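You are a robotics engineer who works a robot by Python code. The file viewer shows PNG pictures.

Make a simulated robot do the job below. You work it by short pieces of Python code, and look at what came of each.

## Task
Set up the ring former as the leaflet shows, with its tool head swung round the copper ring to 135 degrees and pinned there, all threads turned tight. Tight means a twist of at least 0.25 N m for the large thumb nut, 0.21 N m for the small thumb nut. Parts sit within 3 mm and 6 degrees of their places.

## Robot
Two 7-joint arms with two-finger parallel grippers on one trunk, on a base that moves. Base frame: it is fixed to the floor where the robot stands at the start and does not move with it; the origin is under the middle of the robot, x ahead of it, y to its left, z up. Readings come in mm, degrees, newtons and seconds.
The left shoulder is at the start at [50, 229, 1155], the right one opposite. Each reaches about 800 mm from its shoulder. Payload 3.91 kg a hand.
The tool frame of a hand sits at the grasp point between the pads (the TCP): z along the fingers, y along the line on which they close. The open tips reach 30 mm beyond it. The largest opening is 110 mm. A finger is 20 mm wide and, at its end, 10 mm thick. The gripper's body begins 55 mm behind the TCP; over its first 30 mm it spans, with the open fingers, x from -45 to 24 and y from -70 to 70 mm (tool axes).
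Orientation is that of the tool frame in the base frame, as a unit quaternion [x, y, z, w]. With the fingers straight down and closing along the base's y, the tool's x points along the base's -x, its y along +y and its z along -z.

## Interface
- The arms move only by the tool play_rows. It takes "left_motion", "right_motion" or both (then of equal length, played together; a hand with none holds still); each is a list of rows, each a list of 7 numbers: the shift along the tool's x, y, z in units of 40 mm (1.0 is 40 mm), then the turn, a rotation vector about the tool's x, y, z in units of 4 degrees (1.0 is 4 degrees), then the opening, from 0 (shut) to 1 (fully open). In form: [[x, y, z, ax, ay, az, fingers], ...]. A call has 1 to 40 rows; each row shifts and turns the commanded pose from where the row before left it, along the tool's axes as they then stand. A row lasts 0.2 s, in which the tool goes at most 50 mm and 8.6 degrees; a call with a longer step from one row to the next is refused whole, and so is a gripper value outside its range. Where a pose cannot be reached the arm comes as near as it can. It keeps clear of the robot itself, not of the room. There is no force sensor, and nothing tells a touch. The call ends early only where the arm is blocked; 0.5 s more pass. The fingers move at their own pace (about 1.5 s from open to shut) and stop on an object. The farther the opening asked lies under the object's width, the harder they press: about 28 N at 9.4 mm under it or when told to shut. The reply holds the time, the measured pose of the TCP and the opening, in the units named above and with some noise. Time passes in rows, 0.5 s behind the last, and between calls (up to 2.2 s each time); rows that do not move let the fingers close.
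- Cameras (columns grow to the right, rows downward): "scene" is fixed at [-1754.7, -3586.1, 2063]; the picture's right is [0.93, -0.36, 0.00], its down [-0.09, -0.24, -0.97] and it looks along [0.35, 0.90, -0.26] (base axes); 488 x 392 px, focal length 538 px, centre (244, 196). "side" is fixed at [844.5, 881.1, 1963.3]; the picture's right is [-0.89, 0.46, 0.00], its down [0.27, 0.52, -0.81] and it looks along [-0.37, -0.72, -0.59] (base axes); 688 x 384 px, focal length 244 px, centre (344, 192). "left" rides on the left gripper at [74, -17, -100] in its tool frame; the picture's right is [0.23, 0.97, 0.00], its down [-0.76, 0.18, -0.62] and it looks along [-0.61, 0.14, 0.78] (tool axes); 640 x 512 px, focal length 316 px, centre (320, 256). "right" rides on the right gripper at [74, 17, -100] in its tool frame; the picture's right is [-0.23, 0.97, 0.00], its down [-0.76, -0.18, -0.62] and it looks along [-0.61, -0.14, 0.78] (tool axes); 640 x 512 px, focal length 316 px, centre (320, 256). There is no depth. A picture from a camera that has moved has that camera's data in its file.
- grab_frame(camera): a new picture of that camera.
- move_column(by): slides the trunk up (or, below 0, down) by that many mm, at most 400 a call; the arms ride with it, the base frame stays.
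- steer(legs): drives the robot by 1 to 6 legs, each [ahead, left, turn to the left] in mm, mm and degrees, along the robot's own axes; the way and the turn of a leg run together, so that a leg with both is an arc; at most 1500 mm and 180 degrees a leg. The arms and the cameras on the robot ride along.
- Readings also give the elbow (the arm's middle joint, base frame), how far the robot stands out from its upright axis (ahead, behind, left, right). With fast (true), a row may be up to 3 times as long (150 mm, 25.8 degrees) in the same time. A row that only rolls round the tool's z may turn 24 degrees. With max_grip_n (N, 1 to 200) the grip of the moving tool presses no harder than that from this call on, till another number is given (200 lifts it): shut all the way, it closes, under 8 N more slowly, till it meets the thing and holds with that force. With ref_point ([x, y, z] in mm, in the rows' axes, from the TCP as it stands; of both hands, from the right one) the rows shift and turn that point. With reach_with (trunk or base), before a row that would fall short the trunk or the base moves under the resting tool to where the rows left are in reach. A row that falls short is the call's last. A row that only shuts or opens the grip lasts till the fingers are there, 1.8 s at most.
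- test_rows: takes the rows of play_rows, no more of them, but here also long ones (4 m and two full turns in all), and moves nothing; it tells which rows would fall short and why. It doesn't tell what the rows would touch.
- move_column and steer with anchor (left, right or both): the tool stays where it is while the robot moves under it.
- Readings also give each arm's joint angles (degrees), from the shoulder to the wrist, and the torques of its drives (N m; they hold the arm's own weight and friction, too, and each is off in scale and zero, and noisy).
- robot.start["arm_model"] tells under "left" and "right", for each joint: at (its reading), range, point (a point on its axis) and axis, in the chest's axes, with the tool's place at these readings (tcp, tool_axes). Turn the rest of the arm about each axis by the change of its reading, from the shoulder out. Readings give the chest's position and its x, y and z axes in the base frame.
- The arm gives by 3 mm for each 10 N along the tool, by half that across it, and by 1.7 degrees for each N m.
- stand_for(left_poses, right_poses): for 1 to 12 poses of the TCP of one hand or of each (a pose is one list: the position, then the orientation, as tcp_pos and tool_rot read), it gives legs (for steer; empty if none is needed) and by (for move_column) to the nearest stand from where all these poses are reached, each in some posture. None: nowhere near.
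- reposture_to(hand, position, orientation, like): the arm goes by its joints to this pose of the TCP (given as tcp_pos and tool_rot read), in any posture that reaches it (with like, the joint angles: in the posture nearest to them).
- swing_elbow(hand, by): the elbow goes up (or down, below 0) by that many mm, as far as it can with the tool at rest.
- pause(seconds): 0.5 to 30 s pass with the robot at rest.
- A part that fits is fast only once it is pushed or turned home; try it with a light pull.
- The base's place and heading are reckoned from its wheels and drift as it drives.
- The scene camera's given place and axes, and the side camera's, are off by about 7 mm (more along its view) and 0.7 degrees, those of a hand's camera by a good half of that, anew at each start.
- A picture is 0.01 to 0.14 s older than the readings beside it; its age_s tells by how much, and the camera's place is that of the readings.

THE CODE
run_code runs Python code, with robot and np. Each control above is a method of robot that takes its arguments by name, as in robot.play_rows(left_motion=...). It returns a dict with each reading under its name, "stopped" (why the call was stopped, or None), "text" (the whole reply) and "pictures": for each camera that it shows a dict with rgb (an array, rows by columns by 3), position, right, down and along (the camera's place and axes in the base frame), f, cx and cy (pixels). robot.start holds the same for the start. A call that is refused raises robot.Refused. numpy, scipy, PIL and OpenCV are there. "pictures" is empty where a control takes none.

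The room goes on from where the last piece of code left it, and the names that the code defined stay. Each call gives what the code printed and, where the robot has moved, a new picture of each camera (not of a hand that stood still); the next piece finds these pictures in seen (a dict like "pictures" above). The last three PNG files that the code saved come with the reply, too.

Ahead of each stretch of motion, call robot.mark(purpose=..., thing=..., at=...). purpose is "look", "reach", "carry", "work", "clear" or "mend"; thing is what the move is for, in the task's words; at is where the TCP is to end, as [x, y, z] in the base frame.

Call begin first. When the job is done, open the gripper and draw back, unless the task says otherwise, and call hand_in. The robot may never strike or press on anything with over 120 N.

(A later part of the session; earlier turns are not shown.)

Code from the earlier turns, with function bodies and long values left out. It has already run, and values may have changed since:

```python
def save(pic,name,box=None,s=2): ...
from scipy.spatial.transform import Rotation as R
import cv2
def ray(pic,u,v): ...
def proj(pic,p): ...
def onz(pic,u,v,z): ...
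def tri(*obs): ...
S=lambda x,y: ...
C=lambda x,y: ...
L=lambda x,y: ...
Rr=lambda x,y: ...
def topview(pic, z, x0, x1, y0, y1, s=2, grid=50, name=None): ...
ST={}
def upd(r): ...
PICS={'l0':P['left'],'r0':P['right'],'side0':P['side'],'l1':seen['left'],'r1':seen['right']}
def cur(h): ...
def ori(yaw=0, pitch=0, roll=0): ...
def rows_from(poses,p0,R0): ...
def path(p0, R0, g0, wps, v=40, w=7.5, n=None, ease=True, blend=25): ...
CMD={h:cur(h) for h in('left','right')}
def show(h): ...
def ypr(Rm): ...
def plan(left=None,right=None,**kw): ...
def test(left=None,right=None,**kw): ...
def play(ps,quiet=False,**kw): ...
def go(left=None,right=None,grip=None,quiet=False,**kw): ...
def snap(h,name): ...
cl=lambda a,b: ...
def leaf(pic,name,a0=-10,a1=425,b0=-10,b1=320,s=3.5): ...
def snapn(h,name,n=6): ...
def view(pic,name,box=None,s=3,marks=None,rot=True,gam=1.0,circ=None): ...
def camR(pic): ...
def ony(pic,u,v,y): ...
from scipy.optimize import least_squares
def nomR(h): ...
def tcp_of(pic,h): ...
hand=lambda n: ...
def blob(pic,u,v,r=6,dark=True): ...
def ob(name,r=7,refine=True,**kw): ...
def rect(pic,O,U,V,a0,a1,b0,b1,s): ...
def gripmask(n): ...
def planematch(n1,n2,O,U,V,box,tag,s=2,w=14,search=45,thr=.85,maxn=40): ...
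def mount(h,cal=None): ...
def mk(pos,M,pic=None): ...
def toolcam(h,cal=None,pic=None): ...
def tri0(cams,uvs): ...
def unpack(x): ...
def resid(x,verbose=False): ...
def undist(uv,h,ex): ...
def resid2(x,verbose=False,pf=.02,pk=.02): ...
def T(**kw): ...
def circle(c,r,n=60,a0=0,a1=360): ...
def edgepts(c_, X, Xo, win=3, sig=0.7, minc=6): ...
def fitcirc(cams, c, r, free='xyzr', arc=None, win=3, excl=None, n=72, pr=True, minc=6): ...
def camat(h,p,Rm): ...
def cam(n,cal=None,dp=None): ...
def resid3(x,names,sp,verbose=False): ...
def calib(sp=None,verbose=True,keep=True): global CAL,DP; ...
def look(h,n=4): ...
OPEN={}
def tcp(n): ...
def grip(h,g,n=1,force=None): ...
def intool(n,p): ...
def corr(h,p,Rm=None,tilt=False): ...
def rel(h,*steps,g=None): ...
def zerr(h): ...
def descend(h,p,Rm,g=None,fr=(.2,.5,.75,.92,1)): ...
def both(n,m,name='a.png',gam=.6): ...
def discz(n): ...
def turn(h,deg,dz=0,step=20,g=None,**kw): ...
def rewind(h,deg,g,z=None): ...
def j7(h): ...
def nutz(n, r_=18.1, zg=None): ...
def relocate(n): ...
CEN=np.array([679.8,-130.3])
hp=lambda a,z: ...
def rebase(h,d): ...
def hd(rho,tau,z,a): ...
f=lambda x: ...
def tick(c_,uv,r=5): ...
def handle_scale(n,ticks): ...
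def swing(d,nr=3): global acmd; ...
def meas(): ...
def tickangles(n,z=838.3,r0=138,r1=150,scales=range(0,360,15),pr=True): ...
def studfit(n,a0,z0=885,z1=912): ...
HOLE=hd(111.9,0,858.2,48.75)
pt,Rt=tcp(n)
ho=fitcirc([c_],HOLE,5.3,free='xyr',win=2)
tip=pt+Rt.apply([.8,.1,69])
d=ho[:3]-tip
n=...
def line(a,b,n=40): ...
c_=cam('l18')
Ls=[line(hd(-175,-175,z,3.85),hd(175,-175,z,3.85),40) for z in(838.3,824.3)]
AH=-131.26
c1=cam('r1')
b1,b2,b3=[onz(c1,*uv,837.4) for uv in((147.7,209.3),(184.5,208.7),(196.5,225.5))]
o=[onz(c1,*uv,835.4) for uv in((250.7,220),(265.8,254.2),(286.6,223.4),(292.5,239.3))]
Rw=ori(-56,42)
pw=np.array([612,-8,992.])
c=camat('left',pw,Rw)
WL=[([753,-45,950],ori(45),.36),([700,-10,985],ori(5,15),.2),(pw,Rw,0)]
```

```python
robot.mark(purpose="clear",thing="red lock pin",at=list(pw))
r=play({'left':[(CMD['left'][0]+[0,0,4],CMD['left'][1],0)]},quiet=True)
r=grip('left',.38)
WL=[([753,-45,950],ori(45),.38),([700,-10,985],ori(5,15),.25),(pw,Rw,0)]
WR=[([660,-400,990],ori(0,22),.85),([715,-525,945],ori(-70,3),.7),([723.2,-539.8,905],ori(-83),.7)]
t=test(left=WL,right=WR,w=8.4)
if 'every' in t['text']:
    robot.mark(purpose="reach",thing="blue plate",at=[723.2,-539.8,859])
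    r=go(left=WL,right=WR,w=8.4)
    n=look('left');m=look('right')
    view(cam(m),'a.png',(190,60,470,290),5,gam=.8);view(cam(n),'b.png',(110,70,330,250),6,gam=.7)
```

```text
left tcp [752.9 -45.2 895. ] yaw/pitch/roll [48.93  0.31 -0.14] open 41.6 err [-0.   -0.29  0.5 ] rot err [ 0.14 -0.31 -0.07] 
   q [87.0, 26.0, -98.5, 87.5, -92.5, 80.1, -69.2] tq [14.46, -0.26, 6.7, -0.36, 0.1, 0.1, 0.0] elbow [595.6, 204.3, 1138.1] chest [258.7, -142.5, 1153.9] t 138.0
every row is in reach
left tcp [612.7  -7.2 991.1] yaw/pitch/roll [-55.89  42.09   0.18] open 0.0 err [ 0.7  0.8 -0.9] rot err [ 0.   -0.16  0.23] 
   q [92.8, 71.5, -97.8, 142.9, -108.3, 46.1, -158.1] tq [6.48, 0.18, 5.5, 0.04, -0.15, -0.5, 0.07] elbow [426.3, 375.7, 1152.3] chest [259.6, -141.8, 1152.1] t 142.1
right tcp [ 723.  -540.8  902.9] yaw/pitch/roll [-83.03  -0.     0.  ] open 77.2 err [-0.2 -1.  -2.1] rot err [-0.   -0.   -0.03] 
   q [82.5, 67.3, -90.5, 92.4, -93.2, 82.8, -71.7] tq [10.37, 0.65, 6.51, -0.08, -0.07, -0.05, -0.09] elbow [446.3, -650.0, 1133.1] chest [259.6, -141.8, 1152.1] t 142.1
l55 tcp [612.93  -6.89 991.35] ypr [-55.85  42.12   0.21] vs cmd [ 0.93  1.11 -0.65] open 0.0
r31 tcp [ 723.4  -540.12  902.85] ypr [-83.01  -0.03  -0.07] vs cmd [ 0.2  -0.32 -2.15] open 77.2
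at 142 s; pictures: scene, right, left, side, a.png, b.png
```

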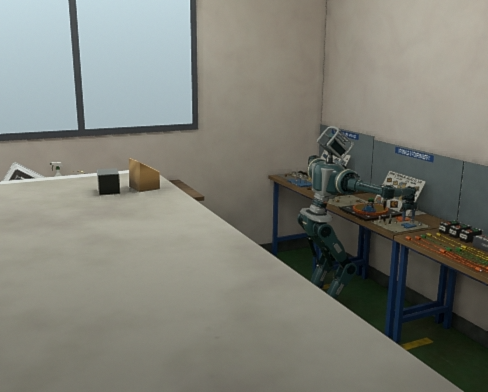

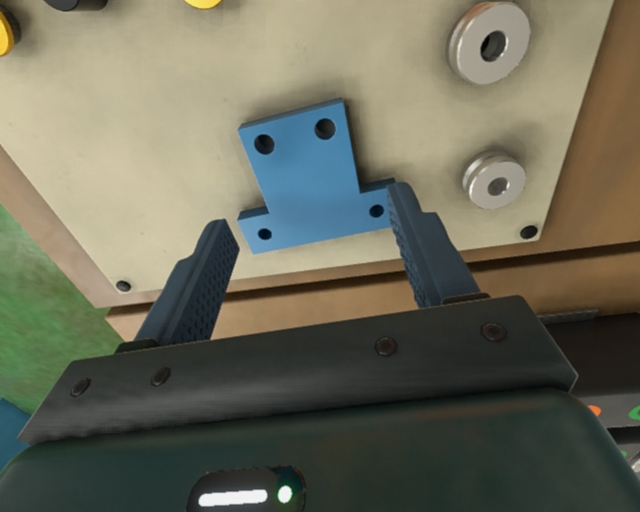

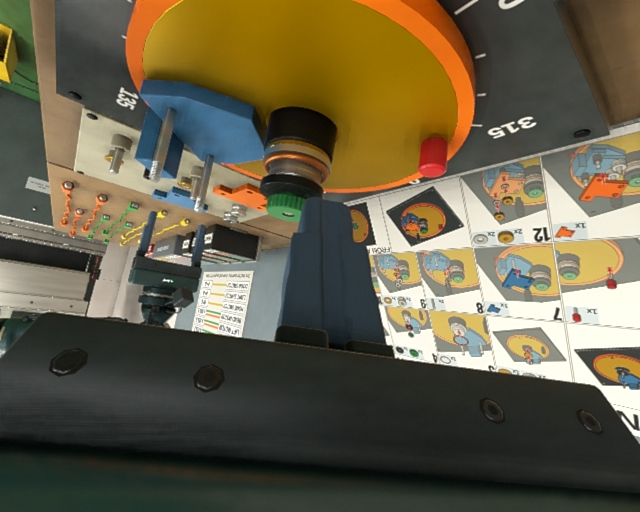

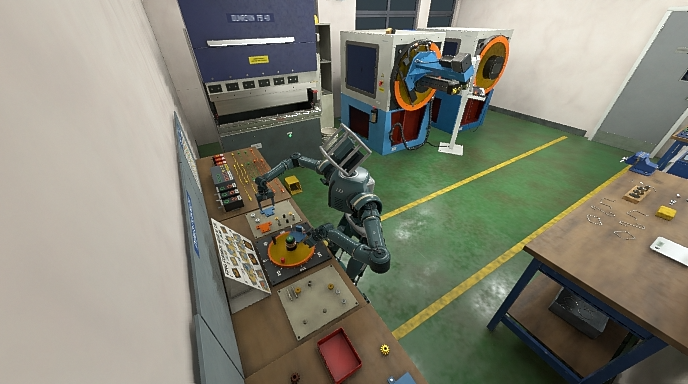

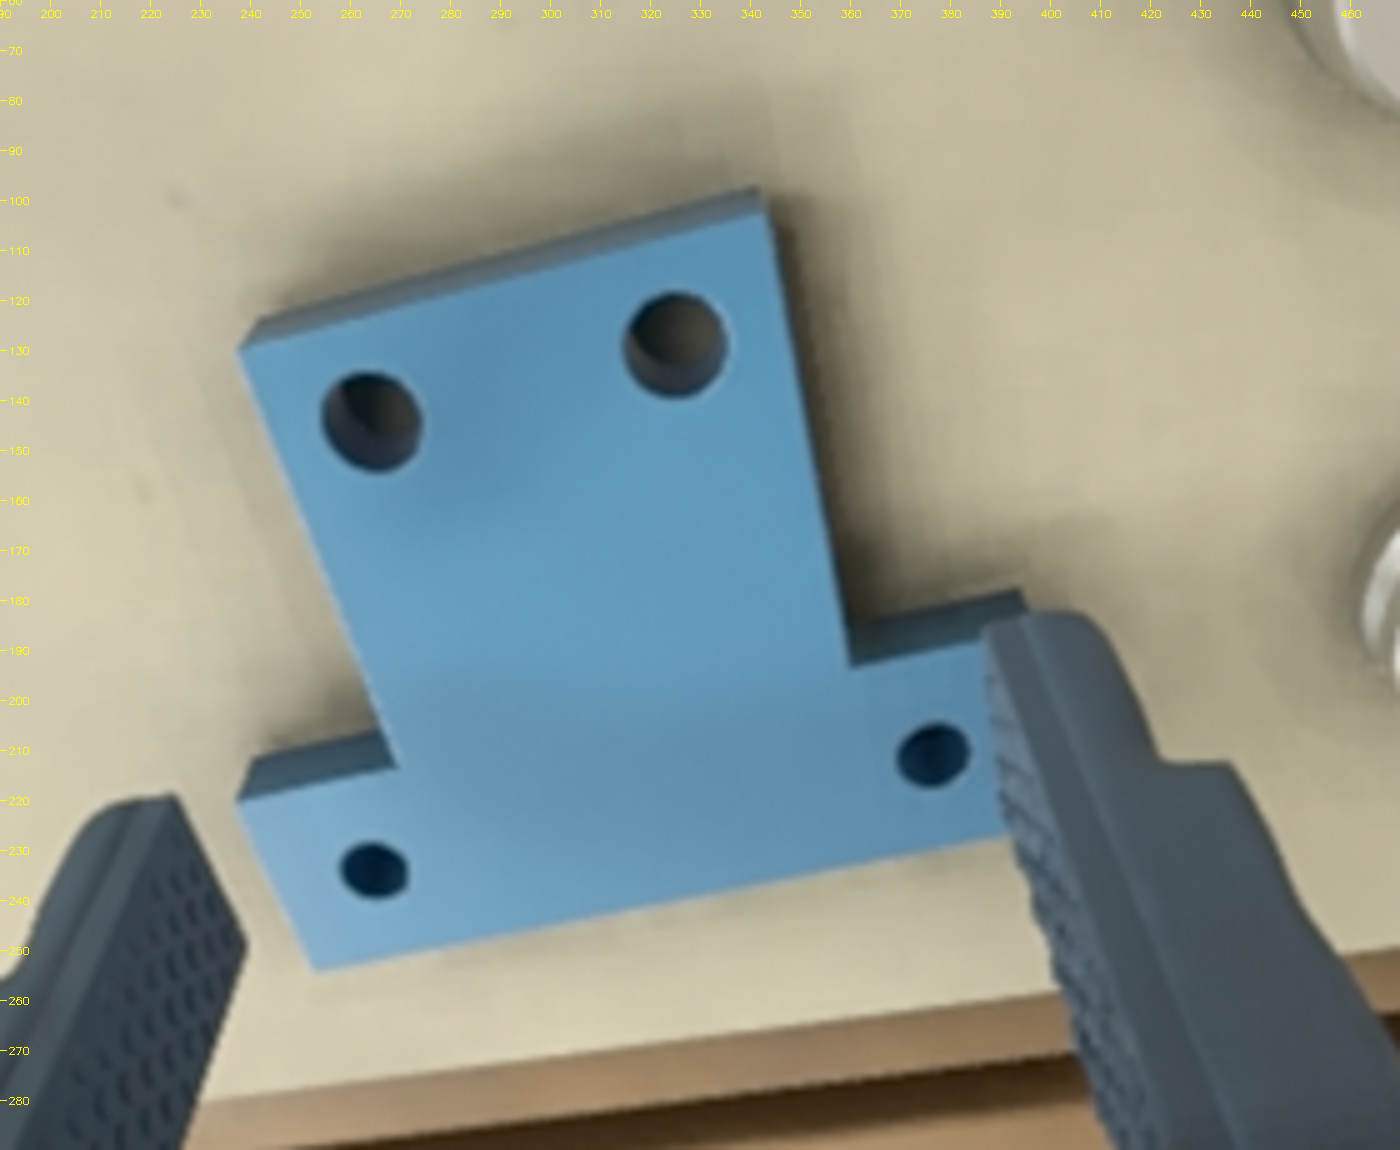

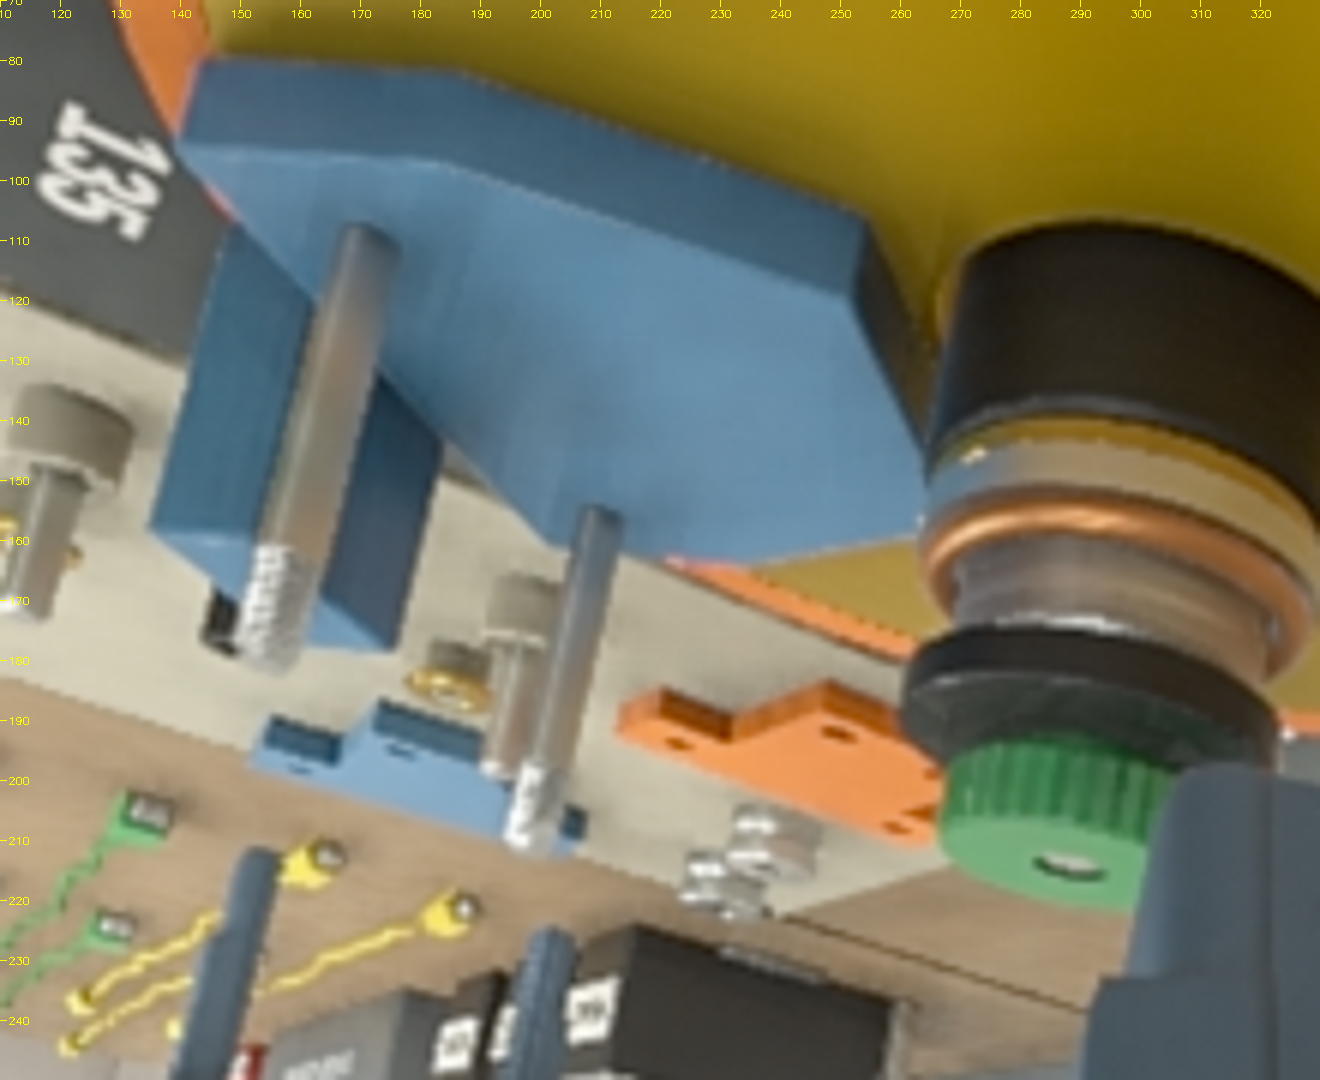

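```python
c_=cam('r31')
for a,b in(((264.2,144.3),(184.5,208.7)),((264.9,234),(147.7,209.3)),((238,129.5),(186.5,199)),((253,254.2),(135.5,205))): print(T(r31=a,r1=b))
ZB=838.5
HB=[fitcirc([c_],onz(c_,*uv,ZB),r_,free='xyr',win=2) for uv,r_ in(((264.2,144.3),5.4),((325,128.8),5.4),((264.9,234),4.4),((376.6,211),4.4))]
print('axle holes',np.linalg.norm(HB[0][:2]-HB[1][:2]),'stud holes',np.linalg.norm(HB[2][:2]-HB[3][:2]))
ms=(HB[2][:3]+HB[3][:3])/2; ma=(HB[0][:3]+HB[1][:3])/2; e=(ms-ma)/np.linalg.norm(ms-ma); t_=np.array([-e[1],e[0],0]); print('dist',np.linalg.norm(ms-ma),'dir',np.degrees(np.arctan2(e[1],e[0])),np.degrees(np.arctan2(*(HB[3][:2]-HB[2][:2])[::-1])))
for uv in((238,129.8),(343,102),(360,193.3),(269.7,213.4),(237.4,220),(253,254.3)):
    p=onz(c_,*uv,ZB)-ms; print(p@e+97.9,p@t_)
print('bottom edge z',[T(r31=a,r1=b)[0] for a,b in(((241.5,123.6),(187.7,197.8)),)])
view(cam('l55'),'a.png',(400,110,480,190),10,gam=.7,circ=[circle([*HOLE[:2],z],10.5,30) for z in(858.2,861.6,886.6)]);
```

```text
(array([ 702.47, -512.5 ,  839.93]), [[-0.0, 0.2], [0.7, -0.0]])
(array([ 690.58, -569.35,  838.93]), [[0.0, 0.3], [1.0, -0.3]])
(array([ 689.46, -504.94,  835.19]), [[-0.0, 0.1], [0.2, -0.0]])
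(array([ 679.34, -584.24,  839.42]), [[0.0, 0.1], [0.4, -0.2]])
   circle [ 702.3  -513.05  838.5 ] d 10.63 n 72 in 72 mad 0.08
   circle [ 734.98 -508.52  838.5 ] d 10.63 n 72 in 72 mad 0.10
   circle [ 690.48 -569.63  838.5 ] d 8.74 n 72 in 72 mad 0.06
   circle [ 761.75 -559.77  838.5 ] d 8.84 n 72 in 72 mad 0.07
axle holes 32.983544698345625 stud holes 71.94868783791402
dist 54.426903055525216 dir -82.10938157733347 7.8743274825840475
33.03197108842261 -27.09319405167049
32.92902685428503 27.962292924515882
83.58389079433951 28.062881048970855
83.93920889815534 -27.82024227087397
83.67351602659971 -48.92397661226247
111.44676831150866 -49.41835089700321
bottom edge z [array([ 690.54, -503.74,  829.9 ])]
at 142 s; pictures: a.png
```

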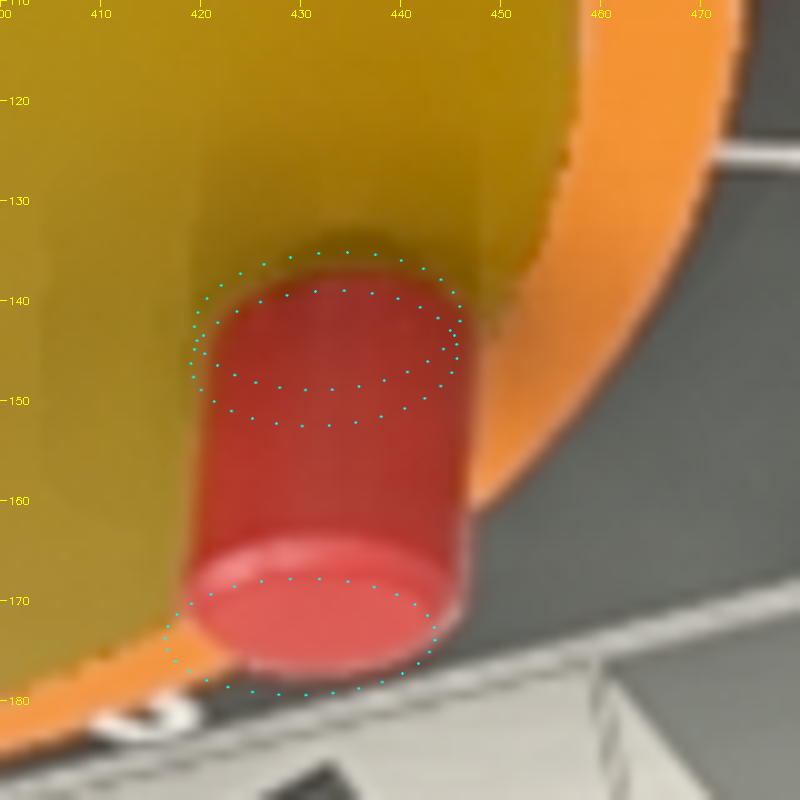

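```python
def platepts(x,rho,tau,dz=0):
    # x: (x,y,z,yaw[,pitch,roll]) of the point rho=70 on the top face; yaw is the direction of growing rho
    Rm=R.from_euler('ZYX',[x[3],*(x[4:6] if len(x)>4 else(0,0))],degrees=True)
    return np.array(x[:3])+Rm.apply(np.stack([np.asarray(rho)-70.,np.asarray(tau)+0.,np.zeros(np.shape(rho))+dz],-1))
def platemodel(segs=True):
    Cs=[]
    t=np.radians(np.linspace(0,360,36,endpoint=False))
    for rho,tau,r_ in((43.5,16.5,5.3),(43.5,-16.5,5.3),(97.9,36,4.4),(97.9,-36,4.4)): Cs.append((rho+r_*np.cos(t),tau+r_*np.sin(t),np.cos(t),np.sin(t)))
    if segs:
        for a,b,nr in(((33,-25),(33,25),(-1,0)),((111.6,-46),(111.6,46),(1,0)),((36,28),(81,28),(0,1)),((36,-28),(81,-28),(0,-1))):
            q=np.linspace(a,b,24); Cs.append((q[:,0],q[:,1],np.full(24,nr[0]),np.full(24,nr[1])))
    return Cs
def fingermask(n):
    h=hand(n); c_=toolcam(h); m=np.ones((512,640),np.uint8); o=OPEN.get(n,110)/2
    for s in(1,-1):
        for (z0,z1,th) in((31,8,11.5),(12,-60,19)):
            X=np.array([[a,s*(o-.7+b),z] for a in(-11,11) for b in(0,th) for z in(z0,z1)]); cv2.fillConvexPoly(m,cv2.convexHull(proj(c_,X).round().astype(np.int32)),0)
    cv2.fillPoly(m,[np.array([(0,305),(640,382),(640,512),(0,512)] if h=='left' else [(0,365),(640,275),(640,512),(0,512)],np.int32)],0)
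    return m
def vis(m,q): 
    q=np.asarray(q); ok=(q[:,0]>1)&(q[:,0]<638)&(q[:,1]>1)&(q[:,1]<510); return ok&(m[q[:,1].clip(0,511).astype(int),q[:,0].clip(0,639).astype(int)]>0)
def fitplate(n,x,free=(0,1,3),win=4,segs=True):
    c_=cam(n); m=fingermask(n); x=np.array(x,float); free=list(free)
    for wn in(win,2,1.25):
        D=[]
        for rho,tau,a,b in platemodel(segs):
            q,nr,ok=edgepts(c_,platepts(x,rho,tau),platepts(x,rho+a,tau+b),wn); ok&=vis(m,q); D.append((rho[ok],tau[ok],q[ok],nr[ok]))
        rho,tau,q,nr=[np.concatenate(v) for v in zip(*D)]
        def f(y):
            z=x.copy();z[free]=y; return np.sum((proj(c_,platepts(z,rho,tau))-q)*nr,1)
        s=least_squares(f,x[free],loss='cauchy',f_scale=.3); x[free]=s.x
    print('   plate',x,'n',len(rho),'in',int(np.sum(abs(s.fun)<.5)),'mad %.2f'%np.median(abs(s.fun)),'| in tool',intool(n,x[:3]),'yaw diff %.2f'%((x[3]-ypr(tcp(n)[1])[0]+180)%360-180)); return x
def platecirc(x,dz=0): return [platepts(x,c[0][::2],c[1][::2],dz) for c in platemodel()]
XB=fitplate('r31',[722.3,-537.1,838.5,-82.1],free=(0,1,2,3))
r=descend('right',[XB[0]-.2,XB[1]+.3,XB[2]+20.7+1.5],ori(XB[3]),g=.66)
m=look('right'); x=fitplate(m,XB,free=(0,1,2,3))
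view(cam(m),'a.png',(190,90,470,320),5,gam=.8,circ=platecirc(x));
```

```text
plate [ 722.32 -537.07  838.49  -82.13] n 237 in 222 mad 0.09 | in tool [ 3.13 -0.62 64.37] yaw diff 0.88
right tcp [ 723.2 -537.3  859.9] yaw/pitch/roll [-82.3    0.08  -0.09] open 73.1 err [ 1.08 -0.53 -0.79] rot err [-0.09  0.08 -0.17] 
   q [77.7, 65.8, -91.9, 90.9, -95.3, 77.1, -72.0] tq [10.44, 1.39, 6.25, -0.03, 0.0, -0.04, -0.03] elbow [449.6, -646.3, 1116.9] chest [259.6, -141.7, 1152.1] t 143.6
r32 tcp [ 723.36 -536.76  860.48] ypr [-82.2    0.11  -0.07] vs cmd [ 1.24  0.01 -0.2 ] open 73.1
   plate [ 723.21 -536.91  839.9   -82.06] n 222 in 217 mad 0.12 | in tool [-0.09 -0.15 20.59] yaw diff 0.14
at 144 s; pictures: scene, right, side, a.png
```

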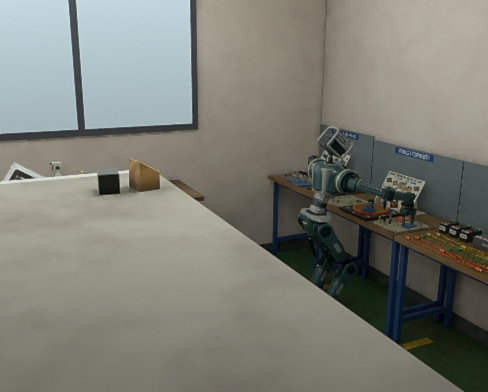

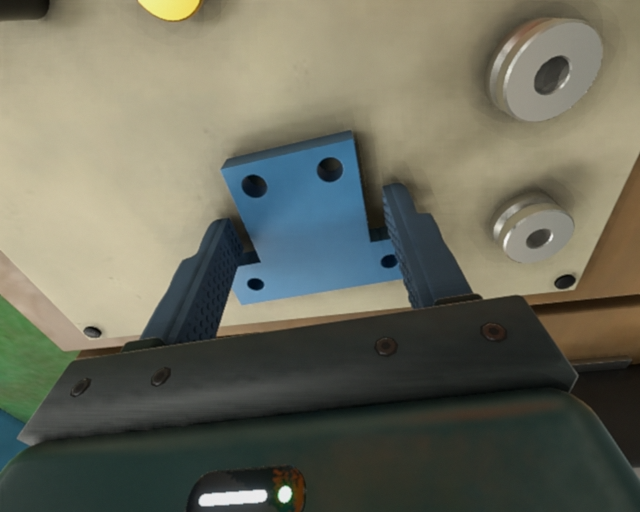

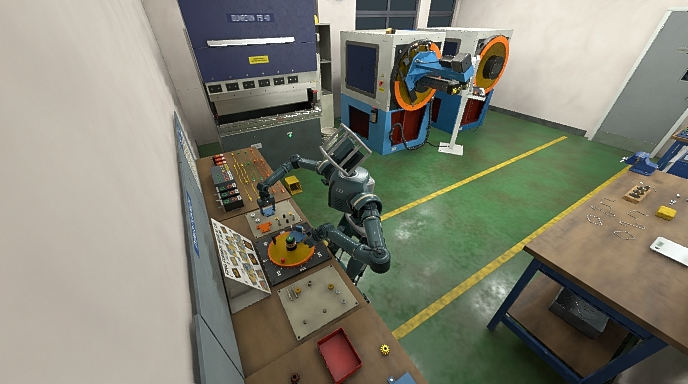

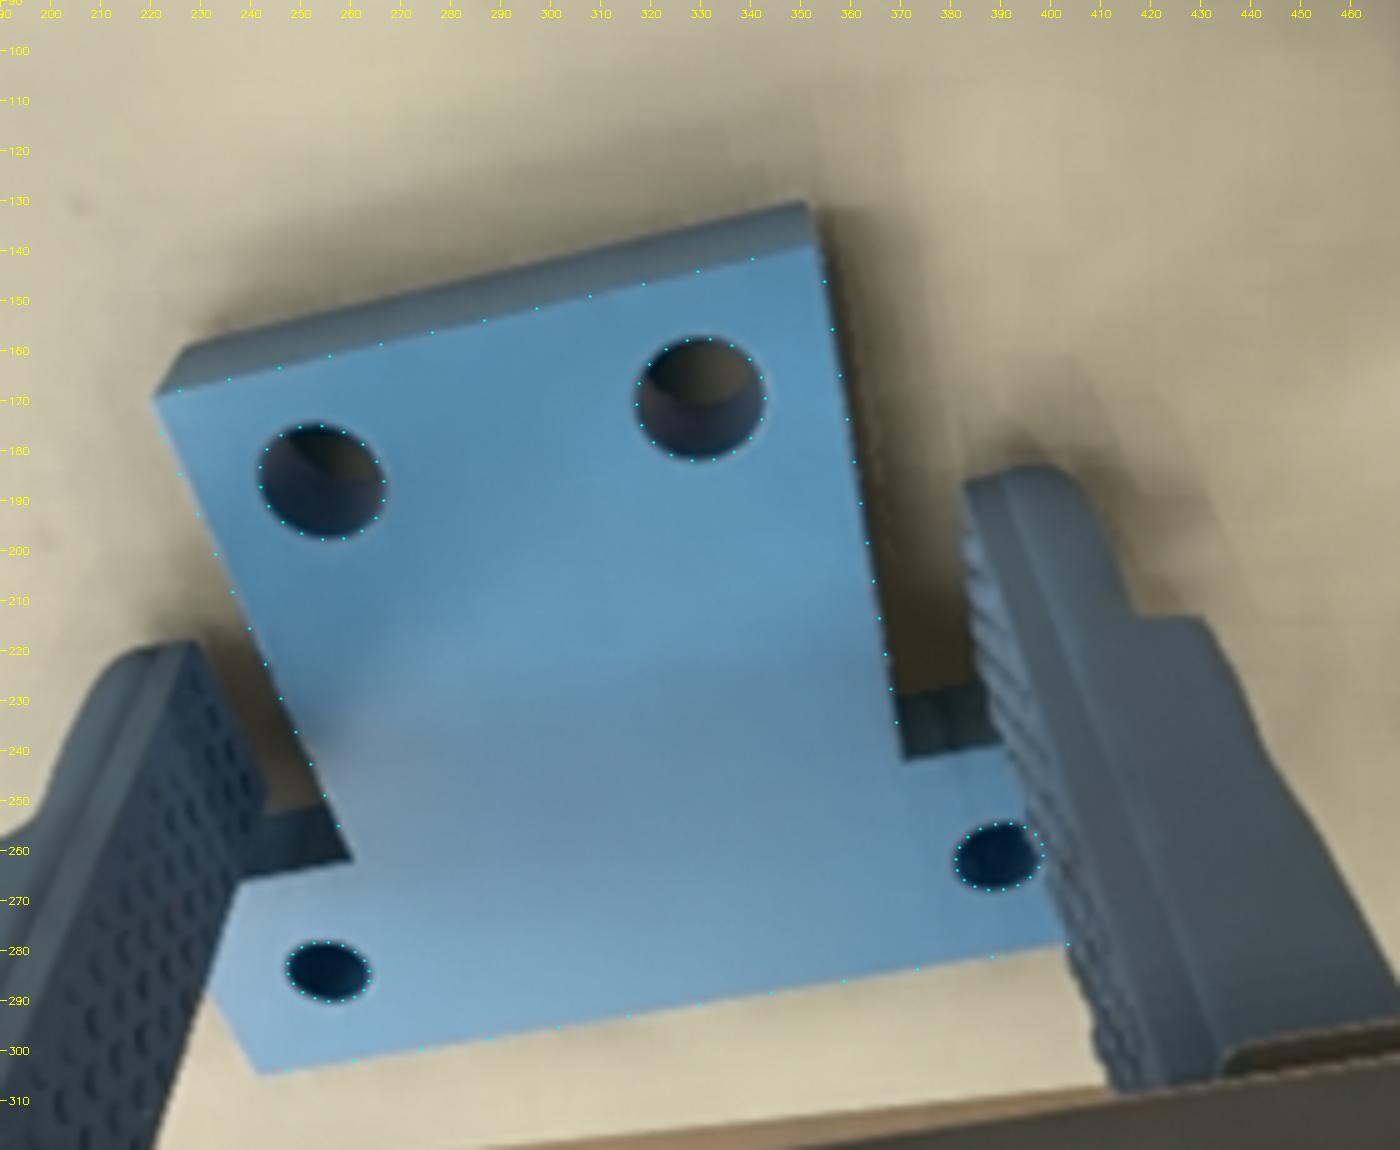

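```python
r=grip('right',0)
if 52<ST['right_opening']<58:
    tgt=hd(70,0,976,AH)
    robot.mark(purpose="carry",thing="blue plate",at=list(hd(70,0,903,AH)))
    p=CMD['right'][0]
    W=[(p+[0,0,40],ori(-83)),([705,-480,965],ori(-95)),([655,-280,995],ori(-124)),(tgt+[2,-8,12],ori(AH)),(tgt,ori(AH))]
    t=test(right=W)
    if 'every' in t['text']:
        r=go(right=W)
        m=look('right');n=look('left'); print(relocate(m),relocate(n))
        pt,Rt=tcp(m); x=fitplate(m,[*(pt+Rt.apply([0,0,20.6])),ypr(Rt)[0],0,0],free=(0,1,2,3)); x6=fitplate(m,x,free=range(6))
        print('target',hd(70,0,0,AH),AH)
        sc=[circle(hd(97.85,s*36,z,AH),4,16) for s in(1,-1) for z in(931.5,870.2)]
        view(cam(m),'a.png',(170,90,470,330),5,gam=.8,circ=platecirc(x)+sc);view(cam(n),'b.png',(110,120,330,270),7,gam=.7,circ=sc+platecirc(x,-12))
```

```text
right tcp [ 723.2 -537.3  859.8] yaw/pitch/roll [-82.3  -0.    0. ] open 56.0 err [ 1.08 -0.53 -0.89] rot err [ 0.    0.   -0.17] 
   q [77.7, 65.8, -91.9, 90.9, -95.3, 77.1, -72.0] tq [11.07, 1.58, 6.29, 0.13, 0.09, 0.22, -0.05] elbow [449.6, -646.3, 1116.9] chest [259.6, -141.8, 1152.1] t 145.0
every row is in reach
right tcp [ 632.3 -182.   976.5] yaw/pitch/roll [-131.33   -0.14   -0.31] open 56.0 err [-1.34  0.92  0.5 ] rot err [ 0.31  0.14 -0.07] 
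   q [91.1, 24.6, -87.7, 111.6, -87.9, 92.0, 38.4] tq [14.3, 0.29, 7.86, -0.11, 0.06, 0.03, -0.09] elbow [598.3, -481.7, 1154.8] chest [259.0, -141.8, 1147.6] t 148.1
r33 tcp [ 632.62 -182.79  976.72] ypr [-131.36   -0.01   -0.24] vs cmd [-1.02  0.13  0.72] open 56.0
l56 tcp [613.89  -8.49 991.48] ypr [-55.76  42.03   0.16] vs cmd [ 1.89 -0.49 -0.52] open 0.0
[ 1.09 -0.64 -1.01] [-0.85  0.33  0.9 ]
   plate [ 633.45 -183.52  955.07 -131.07    0.      0.  ] n 145 in 128 mad 0.20 | in tool [-0.24 -0.04 20.64] yaw diff 0.29
   plate [ 633.45 -183.54  954.99 -131.16    0.15   -0.43] n 143 in 125 mad 0.18 | in tool [-0.26 -0.04 20.73] yaw diff 0.19
target [ 633.64 -182.92    0.  ] -131.26
at 148 s; pictures: scene, right, side, a.png, b.png
```

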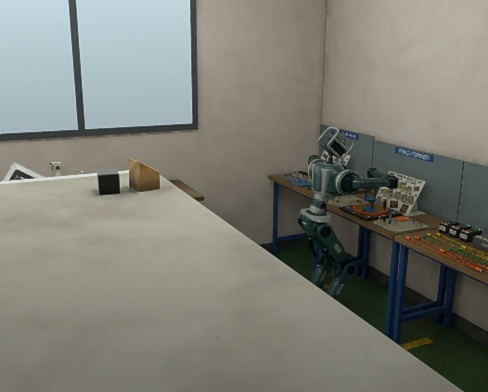

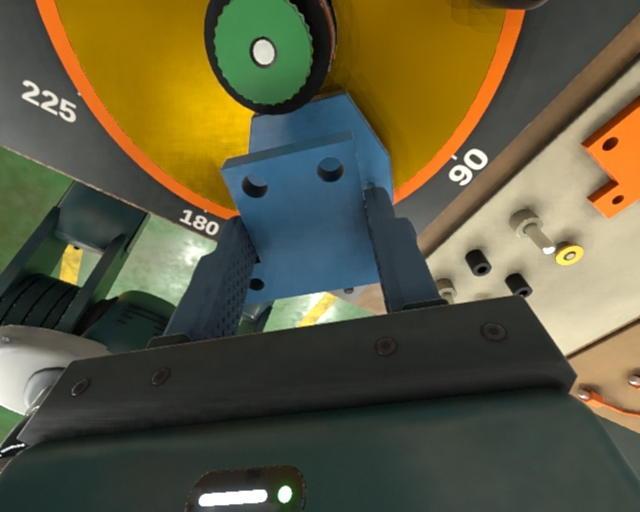

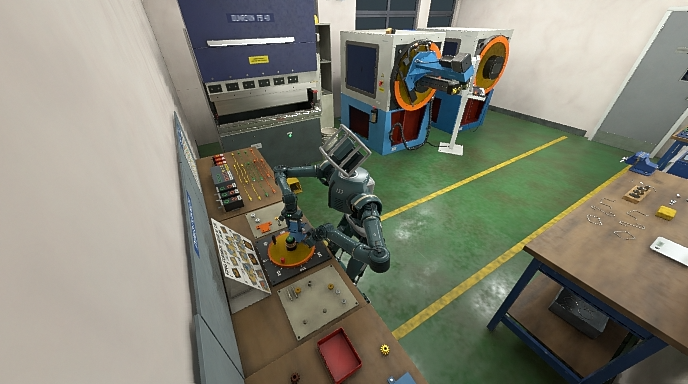

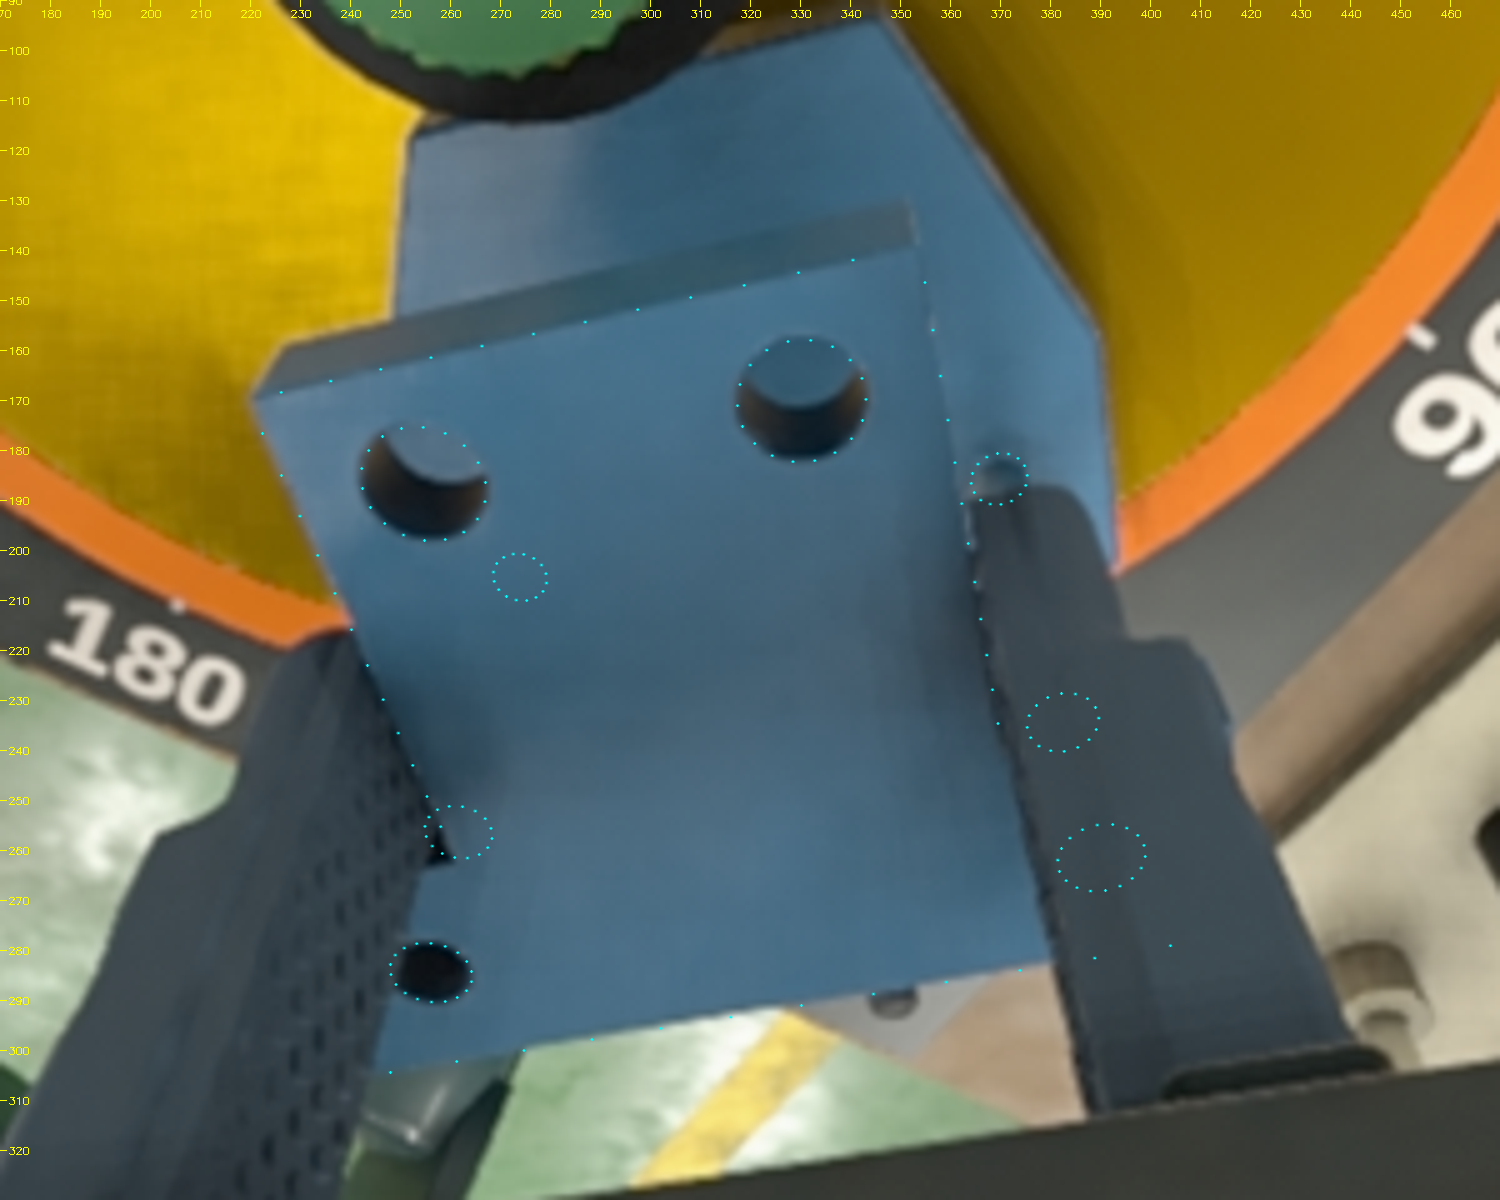

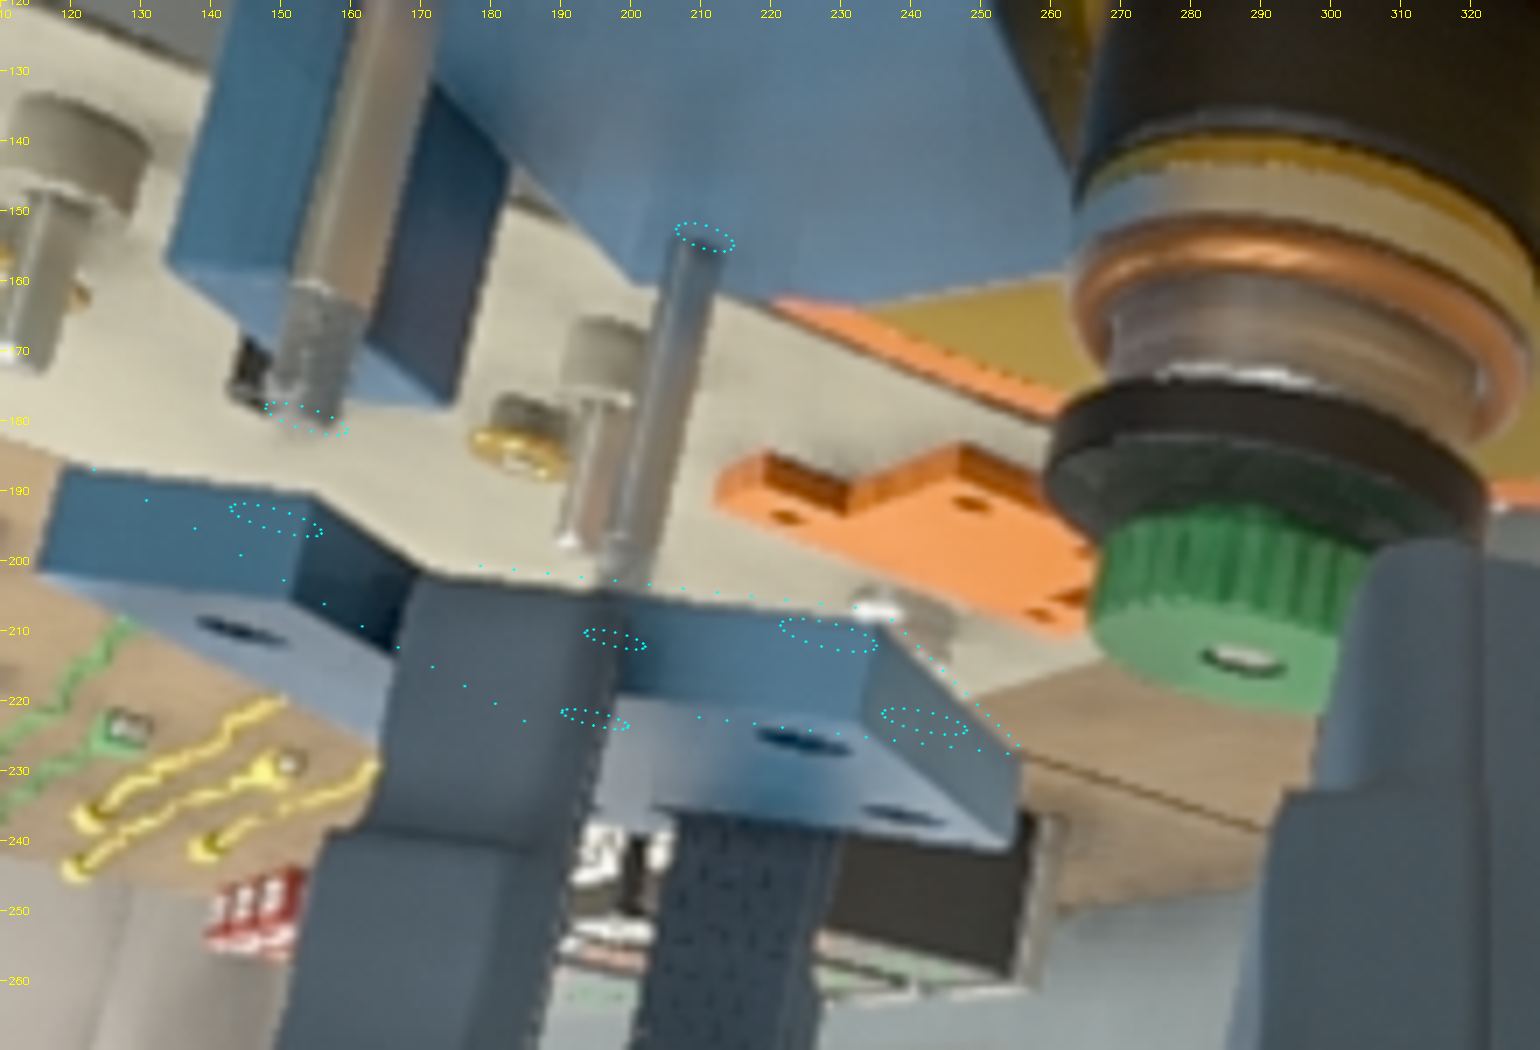

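```python
cs=fitcirc([cam(m)],[*CEN,933.3],4,free='xyr',win=3)
print('near stud axis at plate top',proj(cam(n),hd(97.85,-36,955.3,AH)),'hole seen',blob(PICS[n],144,210,9),'model hole',proj(cam(n),platepts(x,97.9,-36)))
d=hd(70,0,0,AH)[:2]-x[:2]; print(d)
r=play({'right':rel('right',(d[0],d[1],-5.5),(0,0,-3.5),(0,0,-2.5),(0,0,-2.5),(0,0,-3))})
m=look('right');n=look('left'); print(relocate(m),relocate(n),tcp(m)[0]-CMD['right'][0])
pt,Rt=tcp(m); x6=fitplate(m,[*(pt+Rt.apply([-.25,0,20.6])),AH,0,0],free=range(6))
view(cam(n),'b.png',(110,100,330,250),6,gam=.7);
```

```text
circle [ 679.52 -130.36  933.3 ] d 8.23 n 72 in 72 mad 0.07
near stud axis at plate top [146.13 209.68] hole seen (np.float64(144.05968169761275), np.float64(210.24620801733477)) model hole [145.57 209.44]
[0.18 0.6 ]
right tcp [ 633.8 -182.2  960. ] yaw/pitch/roll [-131.33   -0.14   -0.31] open 56.0 err [-0.02  0.12  1.  ] rot err [ 0.31  0.14 -0.07] 
   q [88.7, 24.5, -89.8, 111.5, -91.1, 89.9, 38.3] tq [13.91, -0.57, 7.75, -0.15, -0.01, 0.09, -0.01] elbow [597.4, -480.7, 1150.6] chest [259.1, -143.1, 1157.7] t 149.7
r34 tcp [ 634.44 -181.89  959.55] ypr [-131.38    0.03   -0.42] vs cmd [0.62 0.43 0.55] open 56.0
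l57 tcp [613.93  -8.43 991.48] ypr [-55.76  42.03   0.16] vs cmd [ 1.93 -0.43 -0.52] open 0.0
[ 0.68 -1.04 -0.69] [-0.14 -0.02  0.3 ] [ 1.29 -0.6  -0.14]
   plate [ 634.79 -182.93  938.13 -131.27   -0.02   -0.74] n 140 in 123 mad 0.16 | in tool [-0.21 -0.09 20.73] yaw diff 0.11
at 150 s; pictures: scene, right, side, b.png
```

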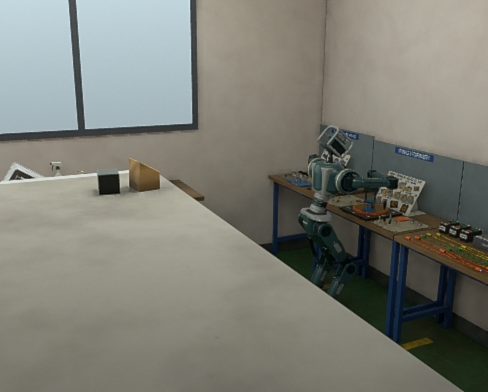

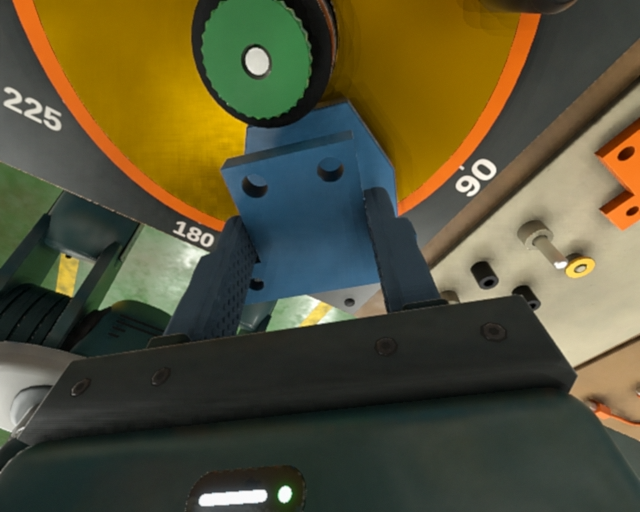

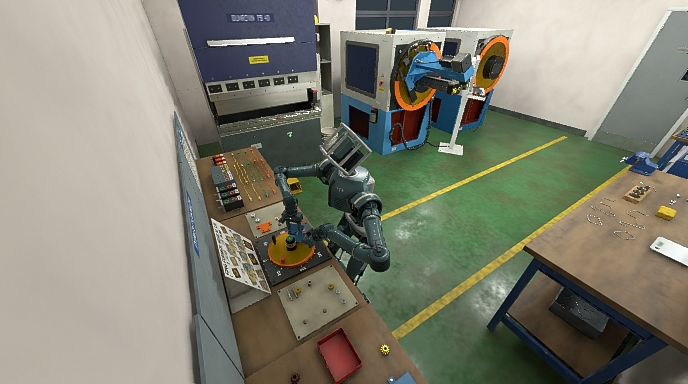

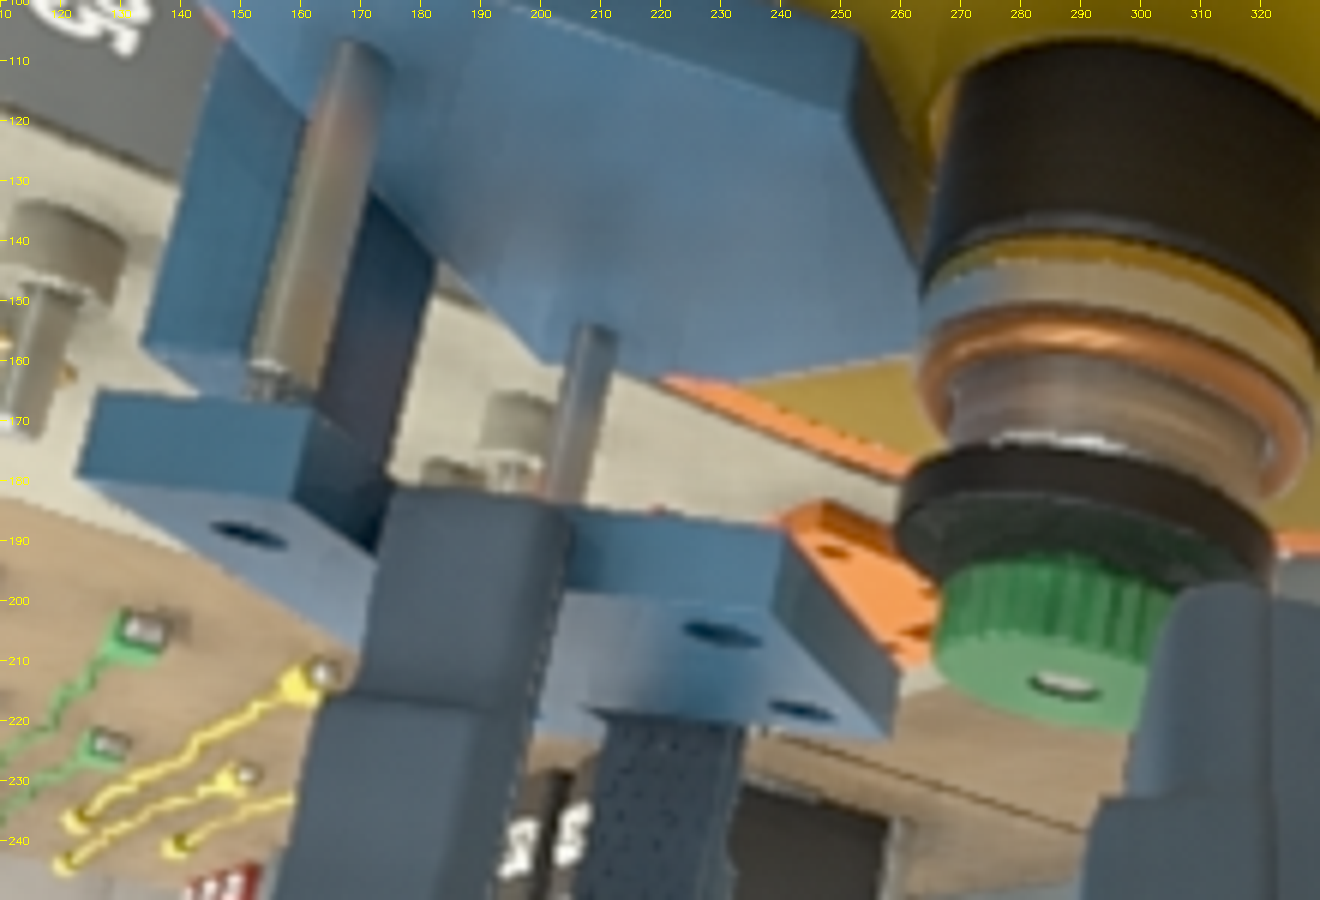

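```python
r=play({'right':rel('right',(0,0,-5),(0,0,-8),(0,0,-8),(0,0,-6))})
if zerr('right')<2.5:
    r=play({'right':rel('right',(0,0,-7),(0,0,-9),(0,0,-7),(0,0,-4),(0,0,-2.5))})
m=look('right');n=look('left'); print(relocate(m),relocate(n),tcp(m)[0]-CMD['right'][0])
pt,Rt=tcp(m); x6=fitplate(m,[*(pt+Rt.apply([-.25,0,20.6])),AH,0,0],free=range(6))
view(cam(n),'b.png',(110,70,330,230),6,gam=.7);
```

```text
right tcp [ 635.3 -182.3  932.3] yaw/pitch/roll [-131.33   -0.14   -0.31] open 56.0 err [1.48 0.02 0.3 ] rot err [ 0.31  0.14 -0.07] 
   q [86.0, 24.5, -92.0, 111.2, -94.5, 87.7, 38.2] tq [14.55, -0.43, 7.79, 0.35, -0.1, 0.07, -0.01] elbow [597.8, -479.8, 1137.3] chest [259.1, -143.1, 1157.7] t 150.9
right tcp [ 633.8 -182.4  903.8] yaw/pitch/roll [-131.33   -0.3    -0.11] open 56.0 err [-0.02 -0.08  1.3 ] rot err [ 0.3  -0.11 -0.07] 
   q [83.3, 24.3, -94.3, 110.5, -98.2, 85.4, 38.1] tq [11.98, -0.16, 5.68, 0.15, -0.22, -0.13, 0.01] elbow [599.4, -478.4, 1121.6] chest [258.6, -143.2, 1157.9] t 152.0
r35 tcp [ 634.15 -182.46  904.16] ypr [-131.25   -0.27   -0.15] vs cmd [ 0.33 -0.14  1.66] open 56.0
l58 tcp [613.59  -8.53 991.76] ypr [-55.8   42.04   0.2 ] vs cmd [ 1.59 -0.53 -0.24] open 0.0
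[-0.25 -0.77  0.11] [-0.11 -0.    0.17] [ 0.09 -0.91  1.77]
   plate [ 634.06 -183.29  884.09 -130.73    0.19    0.27] n 116 in 100 mad 0.20 | in tool [-0.04  0.21 20.17] yaw diff 0.52
at 152 s; pictures: scene, right, side, b.png
```

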